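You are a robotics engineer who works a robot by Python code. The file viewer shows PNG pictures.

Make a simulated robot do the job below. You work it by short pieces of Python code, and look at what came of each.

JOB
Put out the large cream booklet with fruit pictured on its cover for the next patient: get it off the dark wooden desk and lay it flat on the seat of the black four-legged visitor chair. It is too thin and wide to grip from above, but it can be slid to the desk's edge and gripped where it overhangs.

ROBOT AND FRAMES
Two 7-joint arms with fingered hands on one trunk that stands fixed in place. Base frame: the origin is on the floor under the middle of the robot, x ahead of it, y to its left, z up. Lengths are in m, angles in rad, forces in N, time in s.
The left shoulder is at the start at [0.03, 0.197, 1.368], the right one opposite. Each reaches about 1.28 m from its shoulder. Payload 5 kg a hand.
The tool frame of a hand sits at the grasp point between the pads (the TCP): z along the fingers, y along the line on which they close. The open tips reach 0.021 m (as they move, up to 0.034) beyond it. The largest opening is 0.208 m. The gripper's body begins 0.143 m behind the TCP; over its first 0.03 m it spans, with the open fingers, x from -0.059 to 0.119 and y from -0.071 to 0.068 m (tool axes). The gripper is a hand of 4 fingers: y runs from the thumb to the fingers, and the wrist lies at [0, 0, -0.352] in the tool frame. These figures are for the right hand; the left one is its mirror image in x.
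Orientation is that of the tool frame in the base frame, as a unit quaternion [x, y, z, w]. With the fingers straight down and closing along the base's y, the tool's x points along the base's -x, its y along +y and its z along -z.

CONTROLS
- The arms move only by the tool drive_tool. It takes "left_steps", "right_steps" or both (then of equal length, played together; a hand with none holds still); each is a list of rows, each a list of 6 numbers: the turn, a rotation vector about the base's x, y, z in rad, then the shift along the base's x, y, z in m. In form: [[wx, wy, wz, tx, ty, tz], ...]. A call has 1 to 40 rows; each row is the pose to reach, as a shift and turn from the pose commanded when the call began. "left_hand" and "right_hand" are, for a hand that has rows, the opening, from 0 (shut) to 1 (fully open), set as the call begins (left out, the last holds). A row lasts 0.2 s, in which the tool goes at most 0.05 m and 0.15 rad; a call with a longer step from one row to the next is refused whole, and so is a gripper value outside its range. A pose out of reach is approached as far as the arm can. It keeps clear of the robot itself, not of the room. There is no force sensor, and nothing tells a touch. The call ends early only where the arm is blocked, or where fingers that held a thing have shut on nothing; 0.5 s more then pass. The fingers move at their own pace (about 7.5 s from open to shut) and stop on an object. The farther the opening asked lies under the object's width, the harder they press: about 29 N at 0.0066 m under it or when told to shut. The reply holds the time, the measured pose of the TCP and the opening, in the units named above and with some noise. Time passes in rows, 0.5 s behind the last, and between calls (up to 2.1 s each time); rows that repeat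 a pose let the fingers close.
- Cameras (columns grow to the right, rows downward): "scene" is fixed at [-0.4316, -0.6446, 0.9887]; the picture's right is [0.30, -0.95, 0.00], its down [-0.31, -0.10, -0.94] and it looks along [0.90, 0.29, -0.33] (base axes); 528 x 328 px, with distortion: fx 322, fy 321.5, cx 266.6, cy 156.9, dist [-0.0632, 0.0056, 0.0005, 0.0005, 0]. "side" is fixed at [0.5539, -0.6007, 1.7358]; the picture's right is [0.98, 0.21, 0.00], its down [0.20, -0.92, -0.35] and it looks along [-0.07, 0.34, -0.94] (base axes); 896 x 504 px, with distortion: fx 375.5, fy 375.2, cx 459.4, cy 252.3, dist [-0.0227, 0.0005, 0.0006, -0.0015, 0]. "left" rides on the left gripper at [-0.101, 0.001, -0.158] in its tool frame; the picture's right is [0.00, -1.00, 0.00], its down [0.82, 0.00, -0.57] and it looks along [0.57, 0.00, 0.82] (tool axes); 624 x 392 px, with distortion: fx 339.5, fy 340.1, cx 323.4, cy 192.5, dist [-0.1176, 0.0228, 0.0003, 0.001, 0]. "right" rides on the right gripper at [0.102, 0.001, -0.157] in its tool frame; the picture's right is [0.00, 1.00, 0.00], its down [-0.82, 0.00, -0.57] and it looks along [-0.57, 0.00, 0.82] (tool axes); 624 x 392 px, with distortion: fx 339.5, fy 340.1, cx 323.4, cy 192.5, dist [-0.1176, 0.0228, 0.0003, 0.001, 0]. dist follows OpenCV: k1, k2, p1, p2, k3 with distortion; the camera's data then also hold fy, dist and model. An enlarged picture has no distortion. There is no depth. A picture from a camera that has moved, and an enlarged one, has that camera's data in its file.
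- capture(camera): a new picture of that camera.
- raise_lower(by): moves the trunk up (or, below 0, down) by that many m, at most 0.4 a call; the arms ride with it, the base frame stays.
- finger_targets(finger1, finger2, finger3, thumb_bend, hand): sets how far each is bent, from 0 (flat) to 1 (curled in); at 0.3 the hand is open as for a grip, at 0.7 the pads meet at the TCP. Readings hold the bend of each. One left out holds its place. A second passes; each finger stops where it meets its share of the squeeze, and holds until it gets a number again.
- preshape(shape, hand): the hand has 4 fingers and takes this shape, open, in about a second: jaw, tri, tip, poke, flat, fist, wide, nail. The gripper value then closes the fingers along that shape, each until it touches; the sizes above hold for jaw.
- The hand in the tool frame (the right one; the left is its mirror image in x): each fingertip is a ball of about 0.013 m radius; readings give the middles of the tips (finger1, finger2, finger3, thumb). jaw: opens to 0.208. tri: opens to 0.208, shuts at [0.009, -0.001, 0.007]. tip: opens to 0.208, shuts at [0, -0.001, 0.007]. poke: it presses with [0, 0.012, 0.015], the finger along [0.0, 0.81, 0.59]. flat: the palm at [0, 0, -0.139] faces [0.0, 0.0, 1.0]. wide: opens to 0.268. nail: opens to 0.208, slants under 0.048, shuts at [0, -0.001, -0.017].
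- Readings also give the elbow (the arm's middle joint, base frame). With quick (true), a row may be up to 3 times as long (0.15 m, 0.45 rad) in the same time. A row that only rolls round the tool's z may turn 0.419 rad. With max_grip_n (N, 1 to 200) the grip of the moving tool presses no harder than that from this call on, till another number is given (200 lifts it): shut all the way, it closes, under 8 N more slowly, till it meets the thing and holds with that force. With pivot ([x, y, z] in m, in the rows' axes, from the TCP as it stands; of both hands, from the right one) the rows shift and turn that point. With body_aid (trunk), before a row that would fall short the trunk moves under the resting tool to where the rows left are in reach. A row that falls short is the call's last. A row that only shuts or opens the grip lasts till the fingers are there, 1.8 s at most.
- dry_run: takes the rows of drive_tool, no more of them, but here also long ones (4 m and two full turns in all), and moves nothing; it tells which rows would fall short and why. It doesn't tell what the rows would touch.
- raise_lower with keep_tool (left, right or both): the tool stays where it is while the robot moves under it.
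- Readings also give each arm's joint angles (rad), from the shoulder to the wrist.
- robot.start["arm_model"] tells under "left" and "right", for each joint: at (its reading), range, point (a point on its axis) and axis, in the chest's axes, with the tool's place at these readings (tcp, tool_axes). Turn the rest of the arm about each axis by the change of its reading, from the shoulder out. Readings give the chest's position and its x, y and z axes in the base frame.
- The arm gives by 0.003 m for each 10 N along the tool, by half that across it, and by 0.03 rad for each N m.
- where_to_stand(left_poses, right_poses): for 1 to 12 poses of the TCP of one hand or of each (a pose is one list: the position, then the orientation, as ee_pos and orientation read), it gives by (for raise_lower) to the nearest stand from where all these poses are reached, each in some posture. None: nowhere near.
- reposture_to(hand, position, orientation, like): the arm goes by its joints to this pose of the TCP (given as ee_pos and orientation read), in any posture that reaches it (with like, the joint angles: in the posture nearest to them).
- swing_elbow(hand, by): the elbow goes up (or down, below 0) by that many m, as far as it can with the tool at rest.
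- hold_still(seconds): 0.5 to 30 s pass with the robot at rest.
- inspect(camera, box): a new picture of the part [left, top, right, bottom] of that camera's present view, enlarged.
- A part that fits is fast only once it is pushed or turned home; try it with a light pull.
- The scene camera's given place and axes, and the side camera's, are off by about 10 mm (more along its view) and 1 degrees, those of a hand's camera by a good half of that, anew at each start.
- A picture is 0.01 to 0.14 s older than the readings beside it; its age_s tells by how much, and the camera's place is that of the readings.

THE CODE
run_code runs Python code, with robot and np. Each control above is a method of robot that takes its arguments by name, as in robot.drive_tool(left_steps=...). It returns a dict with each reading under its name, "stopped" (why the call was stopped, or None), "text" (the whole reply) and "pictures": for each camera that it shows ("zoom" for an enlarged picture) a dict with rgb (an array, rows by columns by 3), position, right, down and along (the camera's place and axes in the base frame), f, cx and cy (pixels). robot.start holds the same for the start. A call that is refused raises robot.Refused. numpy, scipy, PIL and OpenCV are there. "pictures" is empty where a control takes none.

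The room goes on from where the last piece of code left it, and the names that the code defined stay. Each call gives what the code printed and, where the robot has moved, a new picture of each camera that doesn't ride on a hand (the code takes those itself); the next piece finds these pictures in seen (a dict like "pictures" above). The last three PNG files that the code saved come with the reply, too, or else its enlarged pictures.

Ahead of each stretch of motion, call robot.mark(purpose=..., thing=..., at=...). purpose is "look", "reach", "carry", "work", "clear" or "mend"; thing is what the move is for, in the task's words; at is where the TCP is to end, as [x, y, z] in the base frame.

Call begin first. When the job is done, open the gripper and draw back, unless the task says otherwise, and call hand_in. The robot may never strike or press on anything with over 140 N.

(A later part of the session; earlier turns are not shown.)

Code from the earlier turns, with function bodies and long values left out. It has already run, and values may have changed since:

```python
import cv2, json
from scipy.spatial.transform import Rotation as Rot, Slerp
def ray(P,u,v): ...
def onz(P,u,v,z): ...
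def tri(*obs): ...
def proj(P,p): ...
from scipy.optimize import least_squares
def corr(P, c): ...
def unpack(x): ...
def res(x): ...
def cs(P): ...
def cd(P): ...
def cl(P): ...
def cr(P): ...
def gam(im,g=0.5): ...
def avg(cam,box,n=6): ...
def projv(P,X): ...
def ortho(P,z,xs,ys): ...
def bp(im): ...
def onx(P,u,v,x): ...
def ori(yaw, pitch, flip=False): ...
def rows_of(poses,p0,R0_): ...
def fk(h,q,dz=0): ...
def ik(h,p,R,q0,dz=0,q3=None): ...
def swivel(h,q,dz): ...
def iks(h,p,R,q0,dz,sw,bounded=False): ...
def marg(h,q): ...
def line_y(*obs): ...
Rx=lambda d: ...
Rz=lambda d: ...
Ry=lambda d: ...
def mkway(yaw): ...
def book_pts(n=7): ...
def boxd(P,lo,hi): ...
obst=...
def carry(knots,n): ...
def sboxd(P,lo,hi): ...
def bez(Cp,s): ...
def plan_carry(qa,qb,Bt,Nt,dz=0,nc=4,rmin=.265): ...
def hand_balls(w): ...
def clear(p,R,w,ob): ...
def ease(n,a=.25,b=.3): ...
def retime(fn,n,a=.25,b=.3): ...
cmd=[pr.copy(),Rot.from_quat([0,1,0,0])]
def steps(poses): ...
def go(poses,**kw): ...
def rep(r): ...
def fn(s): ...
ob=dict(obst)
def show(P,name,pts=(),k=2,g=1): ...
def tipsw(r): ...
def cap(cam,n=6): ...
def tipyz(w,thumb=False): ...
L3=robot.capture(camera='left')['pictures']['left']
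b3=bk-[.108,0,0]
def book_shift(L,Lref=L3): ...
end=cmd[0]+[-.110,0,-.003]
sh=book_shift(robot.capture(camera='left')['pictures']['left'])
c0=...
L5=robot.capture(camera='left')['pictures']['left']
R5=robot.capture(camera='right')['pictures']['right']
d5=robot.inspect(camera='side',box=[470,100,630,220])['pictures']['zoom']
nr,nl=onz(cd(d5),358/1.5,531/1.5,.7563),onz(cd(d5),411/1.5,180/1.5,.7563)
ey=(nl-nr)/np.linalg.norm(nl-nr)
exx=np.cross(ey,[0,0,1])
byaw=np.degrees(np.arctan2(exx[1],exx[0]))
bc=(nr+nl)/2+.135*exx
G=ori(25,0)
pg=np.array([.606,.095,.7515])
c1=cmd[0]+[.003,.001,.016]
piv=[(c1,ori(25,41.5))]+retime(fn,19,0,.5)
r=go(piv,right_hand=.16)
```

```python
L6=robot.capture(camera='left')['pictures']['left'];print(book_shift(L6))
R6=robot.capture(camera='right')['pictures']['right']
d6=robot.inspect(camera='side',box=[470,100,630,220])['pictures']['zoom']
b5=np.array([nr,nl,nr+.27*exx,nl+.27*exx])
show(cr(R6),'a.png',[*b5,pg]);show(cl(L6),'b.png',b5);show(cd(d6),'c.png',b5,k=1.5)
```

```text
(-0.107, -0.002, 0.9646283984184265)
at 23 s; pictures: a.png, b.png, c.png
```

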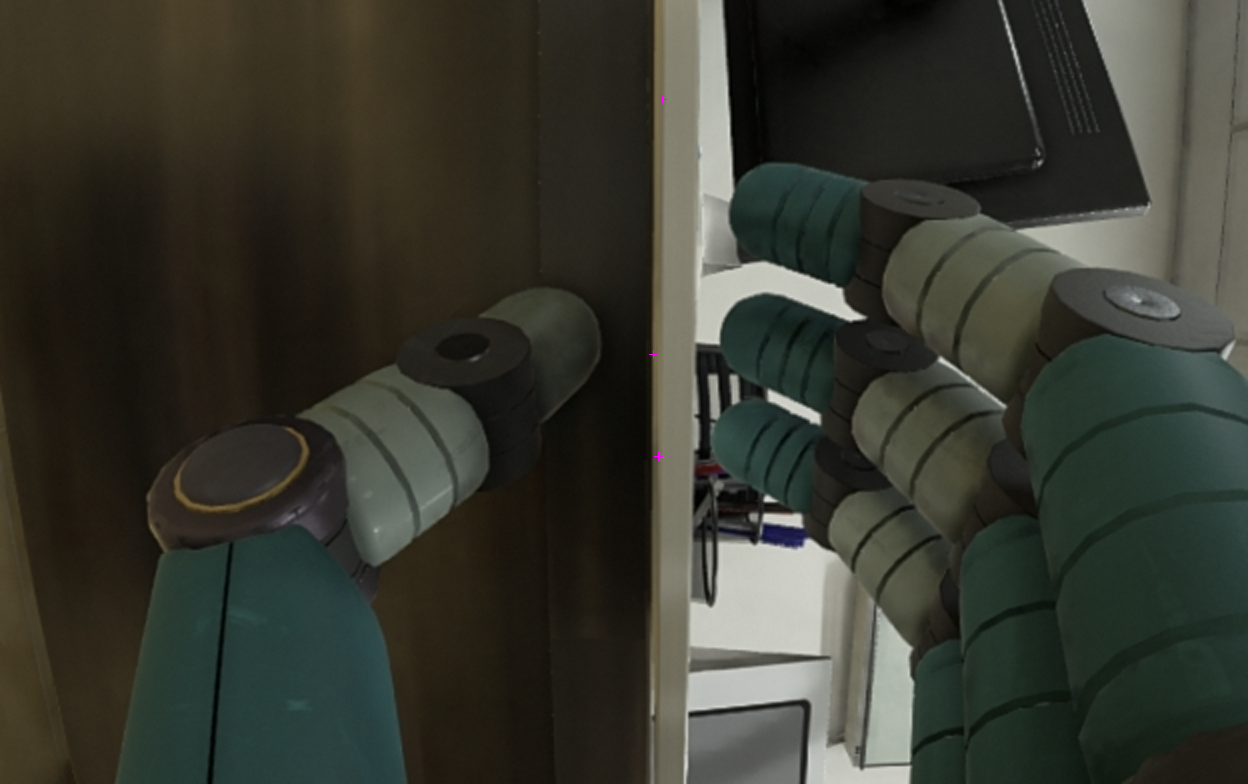

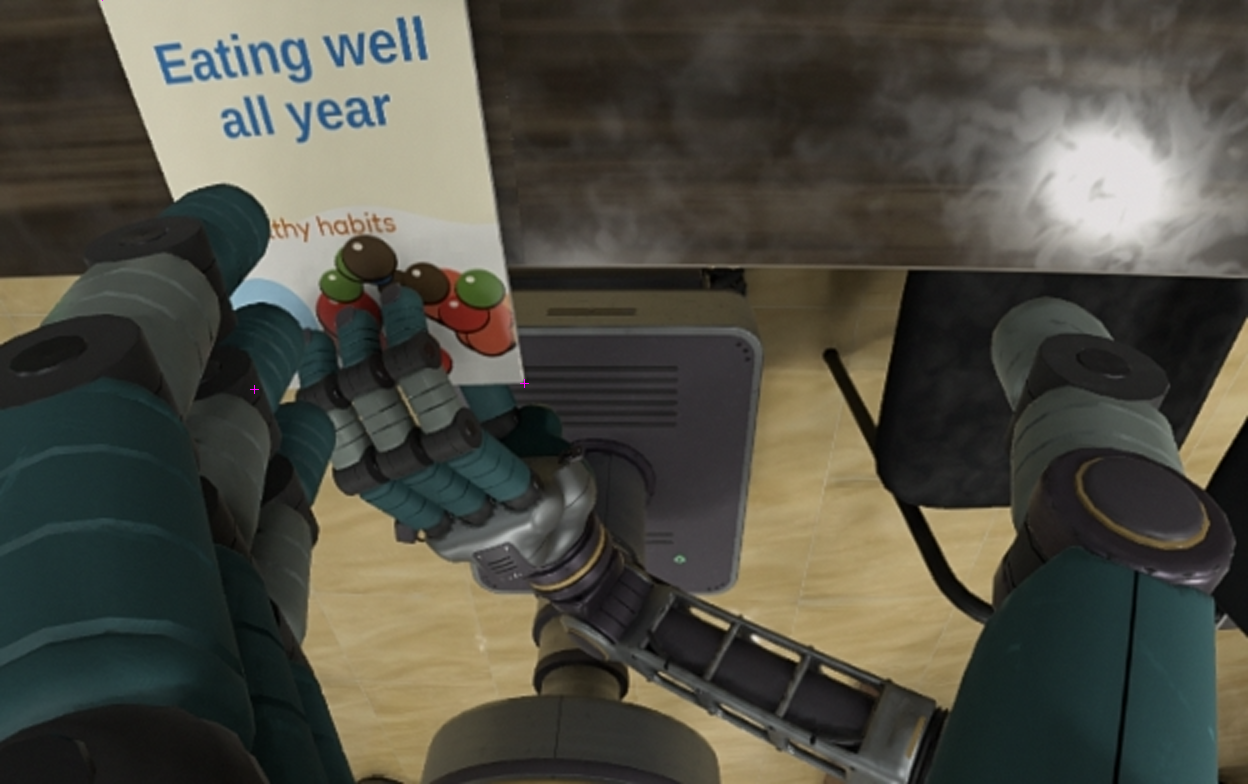

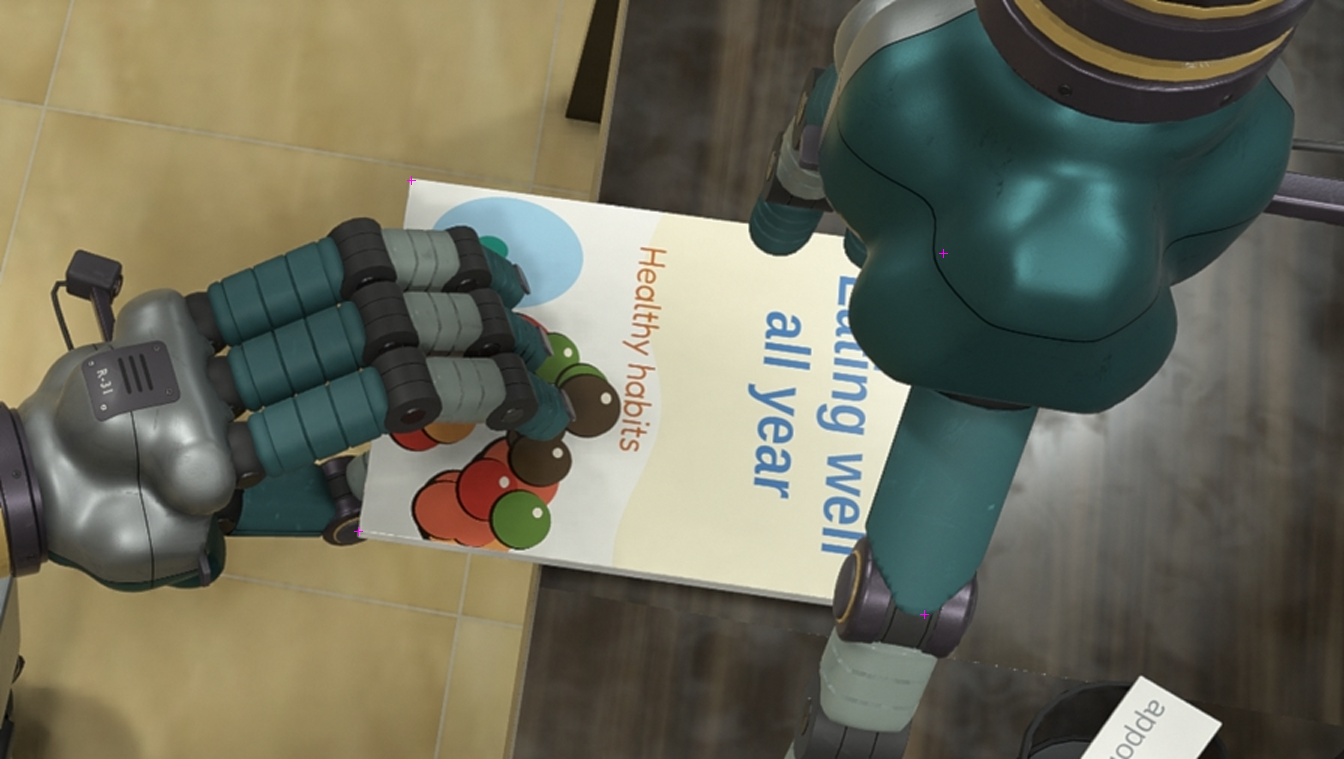

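```python
p1=cmd[0]+[0,0,.0015]
robot.mark(purpose='reach',thing='large cream booklet',at=list(map(float,p1)))
r=go([(p1,G)]*7,right_hand=0)
L7=robot.capture(camera='left')['pictures']['left'];print(book_shift(L7))
R7=robot.capture(camera='right')['pictures']['right']
show(cr(R7),'a.png',[*b5,pg]);show(cl(L7),'b.png',b5)
```

```text
stopped None t 24.5 pos [0.6048 0.0957 0.7552] err [-0.0012  0.0007  0.0022] [0.0039 0.0009 0.0032] w 0.0022 bend [0.7, 0.7, 0.7, 0.69]
 q [0.843, 2.014, 0.291, 1.689, -1.187, -1.342, -0.953] elbow [0.3132, -0.3971, 1.0381] chest [0.0052, -0.0017, 1.3654] left [0.7275, -0.091, 0.993]
 tips [[0.0372, 0.0114, 0.0081], [-0.0003, 0.0123, 0.0081], [-0.037, 0.0131, 0.0083], [-0.0002, -0.0167, 0.0054]] 
 world [[0.5963, 0.1328, 0.7668], [0.6123, 0.0988, 0.7675], [0.6281, 0.0657, 0.7682], [0.6098, 0.0979, 0.7385]]
(-0.107, -0.002, 0.9479666352272034)
at 24 s; pictures: scene, side, a.png, b.png
```

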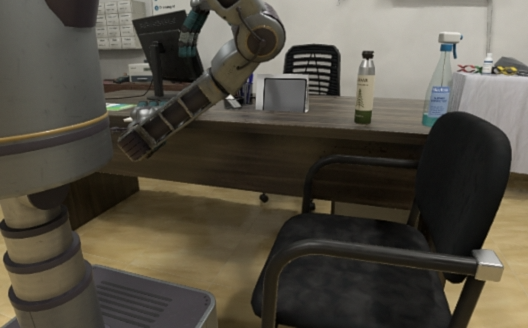

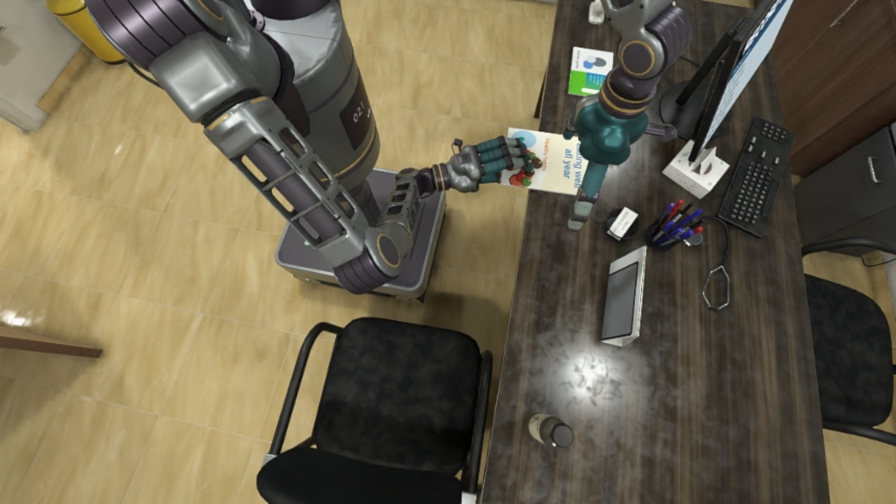

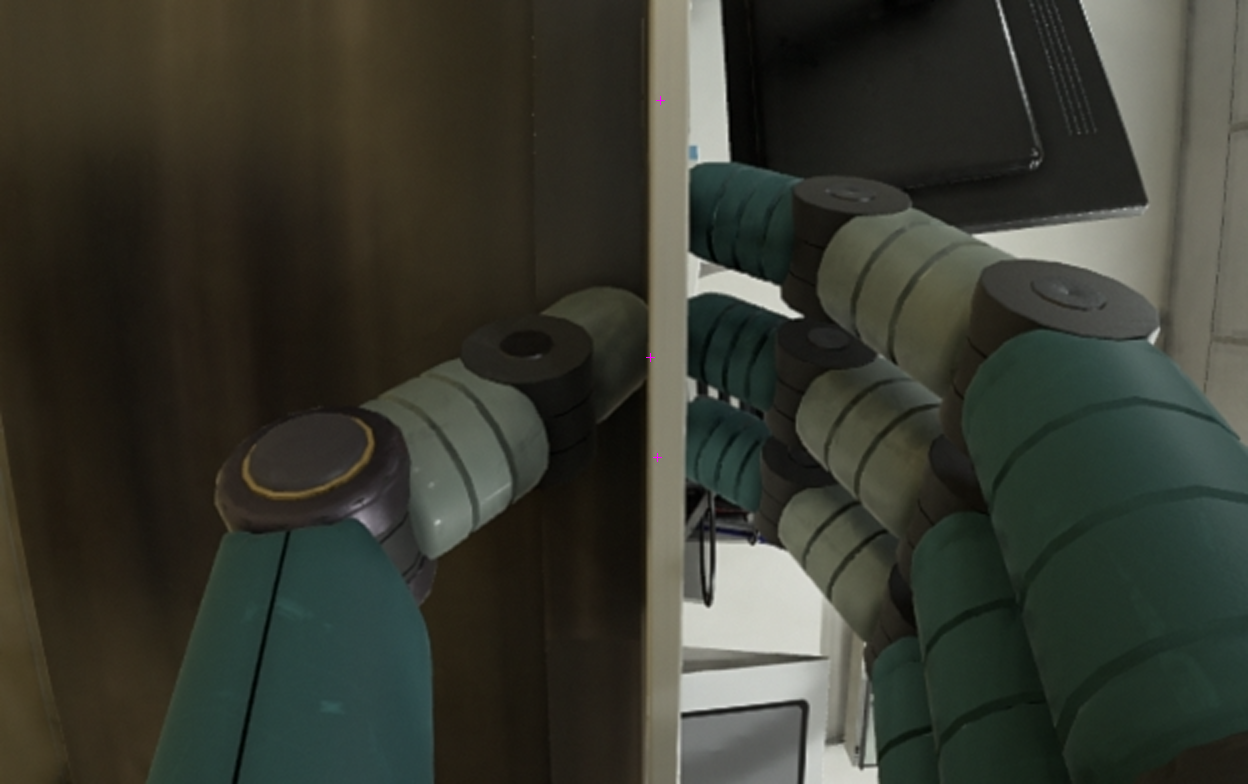

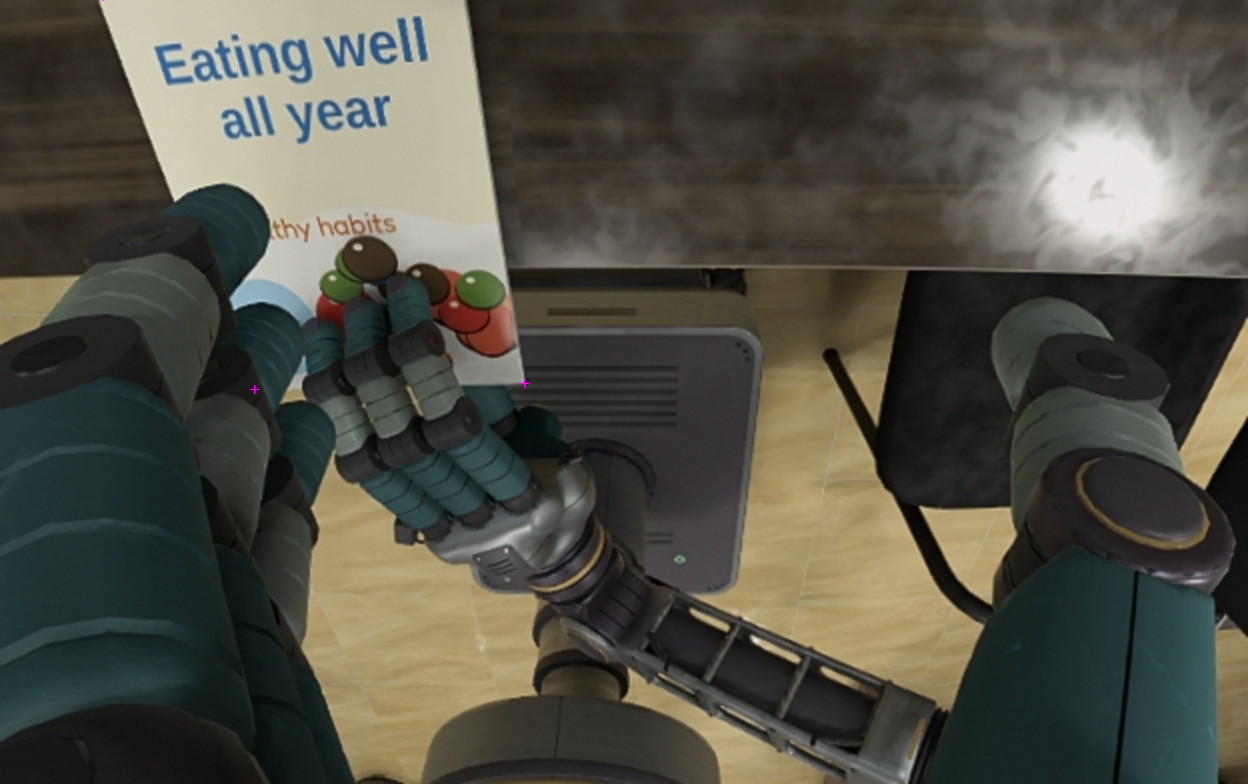

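```python
pg=cmd[0].copy()
lift=[(pg+np.array([-.008,-.003,.05])*s,G) for s in ease(7,.4,.4)]
print(robot.dry_run(right_steps=rows_of(lift,*cmd))['text'])
robot.mark(purpose='carry',thing='large cream booklet',at=list(map(float,lift[-1][0])))
r=go(lift)
L8=robot.capture(camera='left')['pictures']['left']
R8=robot.capture(camera='right')['pictures']['right']
d8=robot.inspect(camera='side',box=[470,100,630,220])['pictures']['zoom']
b8=b5+cmd[0]-pg
show(cr(R8),'a.png',b8);show(cl(L8),'b.png',b8);show(cd(d8),'c.png',b8,k=1.5)
```

```text
every row is in reach
right fingertips at the last pose, as now bent (base frame): [[0.589, 0.13, 0.817], [0.605, 0.096, 0.817], [0.621, 0.063, 0.818], [0.602, 0.095, 0.788]]
stopped None t 26.4 pos [0.5962 0.0913 0.8049] err [-0.0018 -0.0007  0.0019] [ 0.0043 -0.0011  0.0012] w 0.0027 bend [0.7, 0.7, 0.7, 0.69]
 q [0.86, 1.951, 0.309, 1.836, -1.161, -1.353, -1.04] elbow [0.3185, -0.4194, 1.0572] chest [0.0052, -0.0018, 1.3659] left [0.7274, -0.0911, 0.9931]
 tips [[0.038, 0.0135, 0.0088], [0.0006, 0.0129, 0.0086], [-0.0371, 0.013, 0.0092], [0.0003, -0.0168, 0.0047]] 
 world [[0.5881, 0.1294, 0.8186], [0.6037, 0.0954, 0.8178], [0.6202, 0.0615, 0.8178], [0.6003, 0.0936, 0.7881]]
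at 26 s; pictures: scene, side, a.png, b.png, c.png
```

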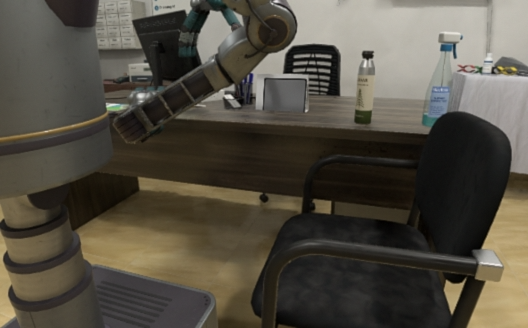

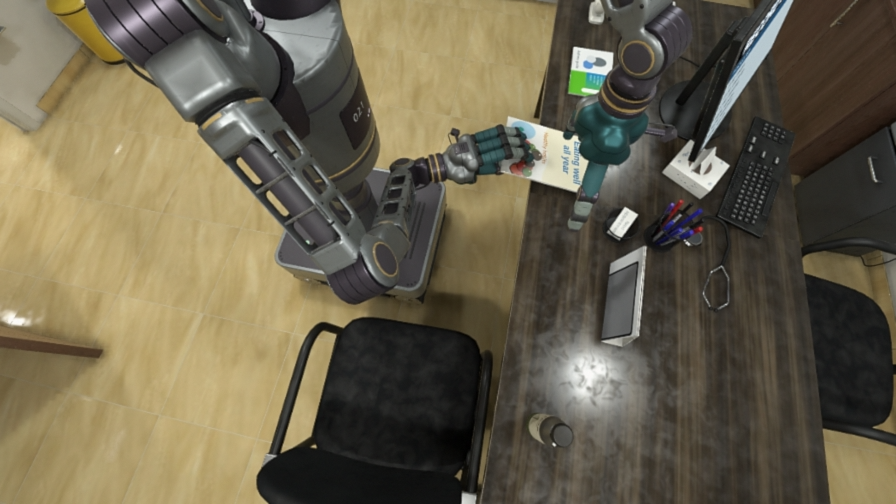

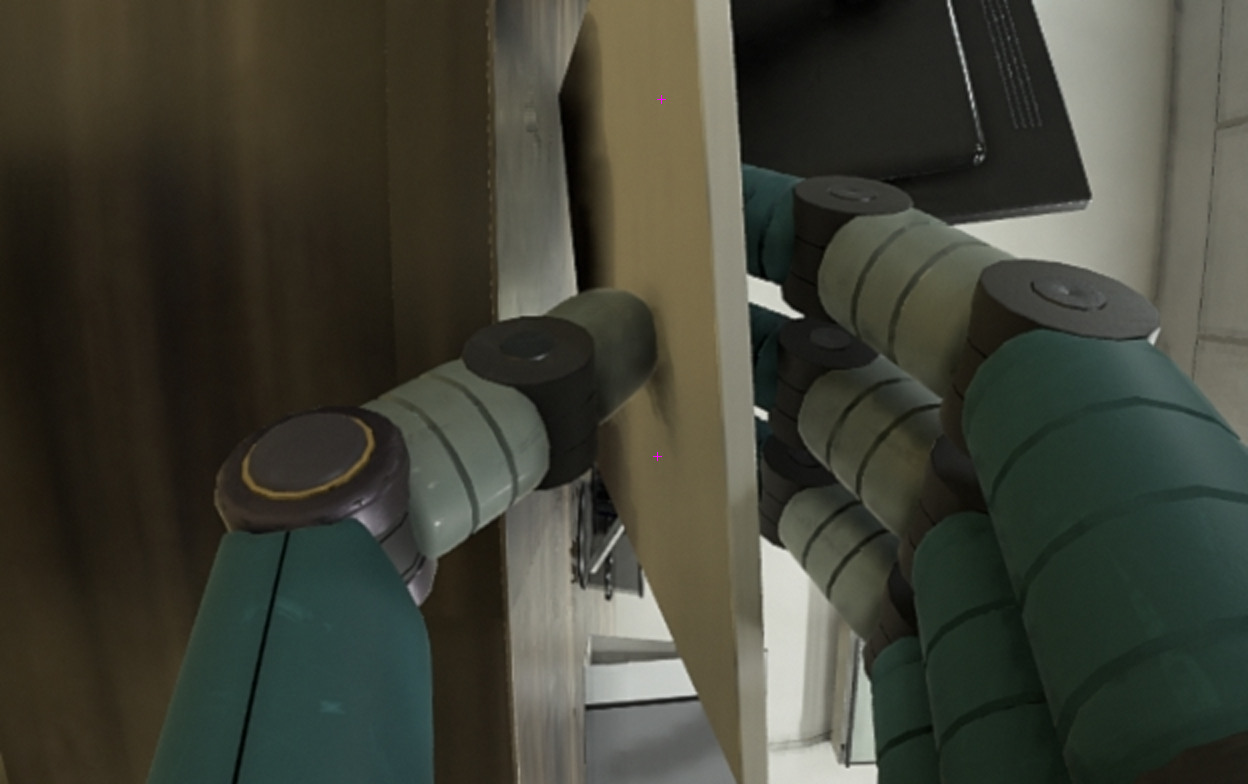

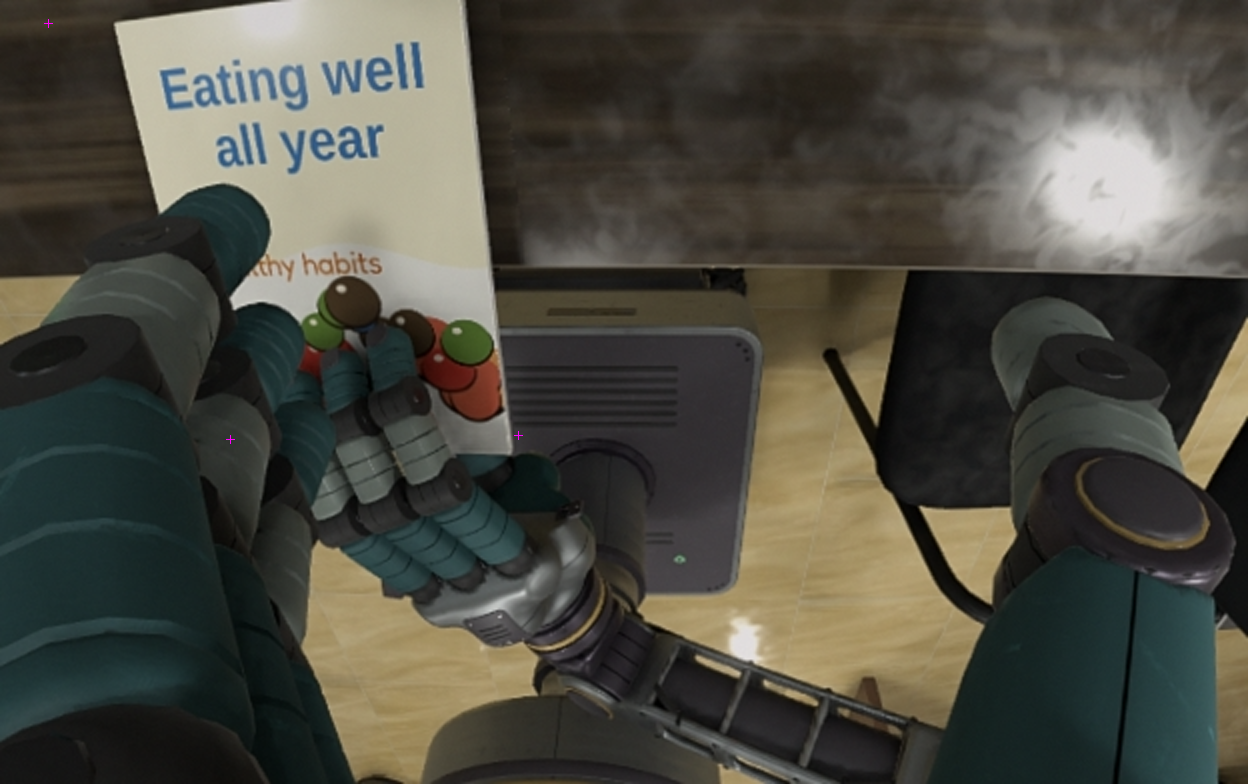

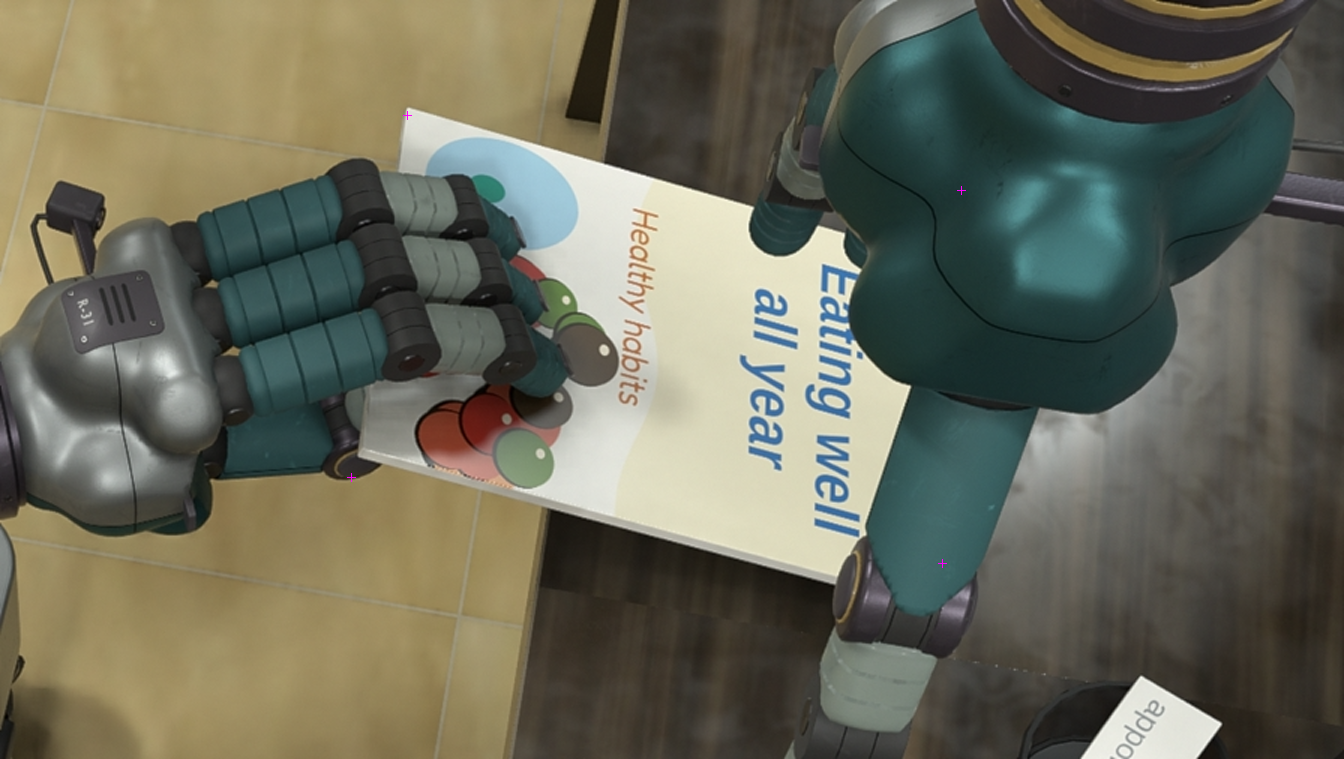

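```python
corn={'NR':[-.135,-.1045],'NL':[-.135,.1045],'FR':[.135,-.1045],'FL':[.135,.1045]}
def fitbook(obs,lines,x0):
    def f(x):
        R=Rot.from_rotvec(x[3:]);o=[]
        W=lambda k,top:x[:3]+R.apply([*corn[k],.003*top])
        for P,k,top,uv in obs:
            w=W(k,top);o+=list((proj(P,w)-uv)/P['f']*np.linalg.norm(w-P['position'])*1e3)
        for P,k1,k2,top,uv in lines:
            c,d=ray(P,*uv);a,b=W(k1,top),W(k2,top);n=np.cross(d,b-a);o.append(1e3*(a-c)@n/np.linalg.norm(n))
        return o
    s=least_squares(f,x0);R=Rot.from_rotvec(s.x[3:])
    print('fit res mm',s.fun.round(1),'centre',s.x[:3],'ypr',R.as_euler('ZYX',degrees=True));print({k:(s.x[:3]+R.apply([*v,-.003])).round(4).tolist() for k,v in corn.items()})
    return s.x[:3],R
fc,fR=fitbook([(cl(L8),'FL',1,(115/2,22/2)),(cl(L8),'NR',1,(511/2,455/2)),(cd(d8),'NL',1,(407/1.5,108/1.5)),(cd(d8),'NR',1,(358/1.5,450/1.5)),(cr(R8),'FL',-1,(559/2,95/2))],
 [(cl(L8),'NR','FR',1,(463/2,2)),(cd(d8),'NR','FR',1,(830/1.5,576/1.5)),(cr(R8),'NR','NL',1,(731/2,2)),(cr(R8),'NR','NL',1,(767/2,390))],np.r_[bc+[0,0,.03],0,.2,0])
print('droop',np.degrees(G.inv().apply((fR*Rz(byaw).inv()).as_rotvec())),'centre in tool',G.inv().apply(fc-cmd[0]),G.inv().apply(bc-pg))
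```

```text
fit res mm [ 0.7  0.4 -0.4 -0.4 -0.7 -0.8  0.9 -0.1  0.6  0.8 -0.5 -0.1 -0.1 -0.5] centre [0.673  0.105  0.7895] ypr [ 1.4847 11.731  -4.7334]
{'NR': [0.5447, -0.0028, 0.8224], 'NL': [0.5358, 0.2054, 0.8055], 'FR': [0.809, 0.0041, 0.7675], 'FL': [0.8001, 0.2122, 0.7506]}
droop [12.6331  0.3319  0.3359] centre in tool [-0.0199 -0.0135  0.0735] [-0.0212 -0.0015  0.0761]
at 26 s; pictures: none, as the robot has not moved
```

```python
Rb0=G.inv()*Rz(byaw);Bt0=G.inv().apply(Rz(byaw).apply(book_pts())+bc-pg);pv=np.array([0,-.002,.007])
def Bdroop(d): return Rx(d).apply(Bt0-pv)+pv
def plan_carry(qa,qb,Bt,dz=0,nc=4,rmin=.265,r0=.2):
    s=np.linspace(0,1,21)
    def f(x):
        Cp=np.vstack([qa,x.reshape(nc,7),qb]);Q=bez(Cp,s);r=list(.02*np.diff(Cp,axis=0).ravel())+list(.02*np.diff(Cp,2,axis=0).ravel())
        F=[fk('right',q,dz) for q in Q]
        r+=list(.5*np.diff([f_[0] for f_ in F],axis=0).ravel())+list(.25*np.diff([f_[1].ravel() for f_ in F],axis=0).ravel())
        for si,q,(p,R,pts) in zip(s[1:-1],Q[1:-1],F[1:-1]):
            B_=p+Bt@R.T;n=R[:,1]
            ramp=min(1,si/r0,(1-si)/.2)
            for k,v in obst.items():
                if k=='desk' and si<r0: continue
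                r.append(20*max(0,(.05*ramp if k in('desk','seat','panel') else .06)-sboxd(B_,*v).min()))
            r.append(20*max(0,rmin-np.hypot(*pts[5][:2])))
            r+=list(2*np.maximum(0,.12*ramp-marg('right',q)))
            r.append(2*max(0,np.arccos(min(1,n[2]))-.38));r+=list(.05*n[:2])
        return r
    x0=np.linspace(qa,qb,nc+2)[1:-1]+[0,-.4,0,.6,0,0,0]
    so=least_squares(f,x0.ravel(),max_nfev=40)
    return np.vstack([qa,so.x.reshape(nc,7),qb]),so.cost
def listplan(Cp,Bt):
    cw=[]
    for q in bez(Cp,np.linspace(0,1,21)):
        p,R,pts=fk('right',q);B_=p+Bt@R.T;R=Rot.from_matrix(R);cw.append((p,R))
        ds={k:sboxd(B_,*v).min() for k,v in obst.items()};ks=sorted(ds,key=ds.get)[:2]
        print(p.round(3),(R*ori(0,0).inv()).as_euler('ZYX',degrees=True).round(0),pts[5].round(2),round(swivel('right',q,0)),marg('right',q).min().round(2),marg('right',q).argmin()+1,[(k,round(float(ds[k]),3)) for k in ks])
    return cw
qa=np.array(r['right_joint angles'])
qb,_=iks('right',np.array([.345,-.55,.70]),Rz(-90)*Ry(20)*G,np.array([.68,1.86,-.23,1.62,.58,-1.66,.41]),0,25);print(qb)
Bt=np.vstack([Bdroop(30),Bdroop(15)])
Cp,c=plan_carry(qa,qb,Bt);print(c)
cw=listplan(Cp,Bt)
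print(robot.dry_run(right_steps=rows_of(cw[1:],*cmd))['text'])
```

```text
[ 0.5514  1.7456 -0.2555  1.9572  0.6427 -1.8878  0.5359]
0.029220919815225486
[0.594 0.092 0.809] [25. -0.  0.] [ 0.28 -0.06  0.81] 70 0.11 2 [('desk', -0.013), ('panel', 0.013)]
[ 0.537 -0.031  0.847] [22. -3.  1.] [ 0.21 -0.16  0.83] 68 0.26 2 [('desk', -0.011), ('panel', 0.021)]
[ 0.475 -0.13   0.857] [17. -1.  3.] [ 0.14 -0.23  0.85] 65 0.37 2 [('desk', -0.006), ('panel', 0.025)]
[ 0.419 -0.21   0.851] [12.  3.  5.] [ 0.07 -0.28  0.87] 62 0.35 6 [('desk', 0.027), ('panel', 0.065)]
[ 0.37  -0.273  0.835] [6. 7. 6.] [ 0.02 -0.31  0.88] 58 0.29 6 [('desk', 0.05), ('panel', 0.092)]
[ 0.331 -0.325  0.815] [ 1. 11.  7.] [-0.01 -0.33  0.88] 56 0.24 6 [('desk', 0.093), ('armF', 0.111)]
[ 0.303 -0.369  0.793] [-5. 15.  6.] [-0.04 -0.34  0.88] 54 0.2 6 [('armF', 0.118), ('desk', 0.133)]
[ 0.287 -0.407  0.772] [-10.  17.   5.] [-0.04 -0.35  0.88] 53 0.18 6 [('armF', 0.11), ('seat', 0.132)]
[ 0.284 -0.441  0.752] [-16.  19.   4.] [-0.04 -0.35  0.87] 53 0.16 6 [('seat', 0.106), ('armF', 0.111)]
[ 0.291 -0.471  0.736] [-21.  20.   3.] [-0.02 -0.35  0.86] 54 0.14 6 [('seat', 0.087), ('armF', 0.11)]
[ 0.306 -0.498  0.723] [-27.  21.   3.] [ 0.01 -0.35  0.85] 55 0.13 6 [('seat', 0.073), ('armF', 0.102)]
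[ 0.325 -0.52   0.715] [-32.  21.   3.] [ 0.05 -0.35  0.84] 56 0.13 6 [('seat', 0.063), ('armF', 0.09)]
[ 0.347 -0.537  0.709] [-37.  21.   3.] [ 0.08 -0.34  0.84] 56 0.12 6 [('seat', 0.057), ('armF', 0.077)]
[ 0.367 -0.55   0.706] [-41.  22.   3.] [ 0.12 -0.33  0.84] 56 0.12 6 [('seat', 0.053), ('armF', 0.066)]
[ 0.383 -0.558  0.705] [-46.  22.   3.] [ 0.16 -0.32  0.84] 54 0.11 6 [('seat', 0.051), ('armF', 0.06)]
[ 0.393 -0.564  0.705] [-50.  22.   3.] [ 0.19 -0.31  0.84] 52 0.11 6 [('seat', 0.05), ('back', 0.059)]
[ 0.396 -0.567  0.706] [-54.  22.   3.] [ 0.21 -0.3   0.84] 48 0.1 6 [('seat', 0.051), ('back', 0.06)]
[ 0.393 -0.568  0.707] [-58.  22.   3.] [ 0.22 -0.29  0.84] 44 0.1 6 [('seat', 0.054), ('back', 0.062)]
[ 0.383 -0.568  0.708] [-61.  21.   4.] [ 0.22 -0.28  0.83] 38 0.1 6 [('seat', 0.058), ('back', 0.066)]
[ 0.368 -0.563  0.707] [-63.  19.   5.] [ 0.22 -0.27  0.82] 32 0.11 6 [('seat', 0.062), ('back', 0.073)]
[ 0.345 -0.55   0.7  ] [-64.  18.   9.] [ 0.2  -0.25  0.81] 25 0.12 6 [('seat', 0.06), ('back', 0.09)]
every row is in reach
right fingertips at the last pose, as now bent (base frame): [[0.382, -0.547, 0.717], [0.348, -0.56, 0.712], [0.315, -0.576, 0.706], [0.347, -0.548, 0.685]]
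at 26 s; pictures: scene, side
```

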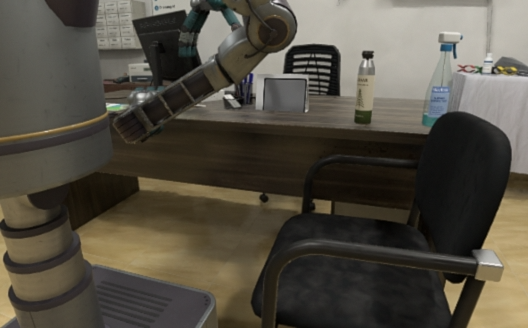

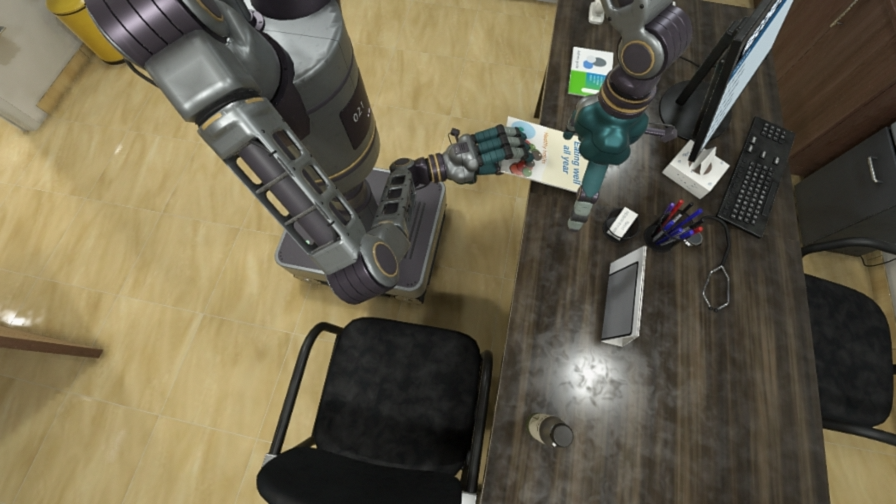

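```python
c0=cmd[0].copy()
Cb=np.array([[*c0,25,0],[*(c0+[0,0,.06]),25,0],[.588,.072,.90,25,0]])
lift=retime(fn,10,.35,.4)
print(robot.dry_run(right_steps=rows_of(lift,*cmd))['text'])
robot.mark(purpose='carry',thing='large cream booklet',at=list(map(float,lift[-1][0])))
r=go(lift)
L9=robot.capture(camera='left')['pictures']['left']
R9=robot.capture(camera='right')['pictures']['right']
d9=robot.inspect(camera='side',box=[470,90,630,210])['pictures']['zoom']
show(cr(R9),'a.png');show(cl(L9),'b.png');show(cd(d9),'c.png',k=1.5)
```

```text
every row is in reach
right fingertips at the last pose, as now bent (base frame): [[0.58, 0.11, 0.915], [0.595, 0.076, 0.915], [0.612, 0.043, 0.915], [0.592, 0.075, 0.886]]
stopped None t 28.7 pos [0.588  0.072  0.9015] err [ 0.     -0.      0.0015] [0.0027 0.0016 0.    ] w 0.0027 bend [0.7, 0.7, 0.7, 0.69]
 q [0.887, 1.813, 0.353, 2.098, -1.093, -1.37, -1.171] elbow [0.3292, -0.465, 1.1075] chest [0.0052, -0.002, 1.3662] left [0.7275, -0.0911, 0.993]
 tips [[0.038, 0.0135, 0.0088], [0.0006, 0.0129, 0.0086], [-0.037, 0.0137, 0.0083], [0.0003, -0.0168, 0.0047]] 
 world [[0.5799, 0.1101, 0.9151], [0.5956, 0.0761, 0.9144], [0.6112, 0.0419, 0.9151], [0.5921, 0.0743, 0.8847]]
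at 29 s; pictures: scene, side, a.png, b.png, c.png
```

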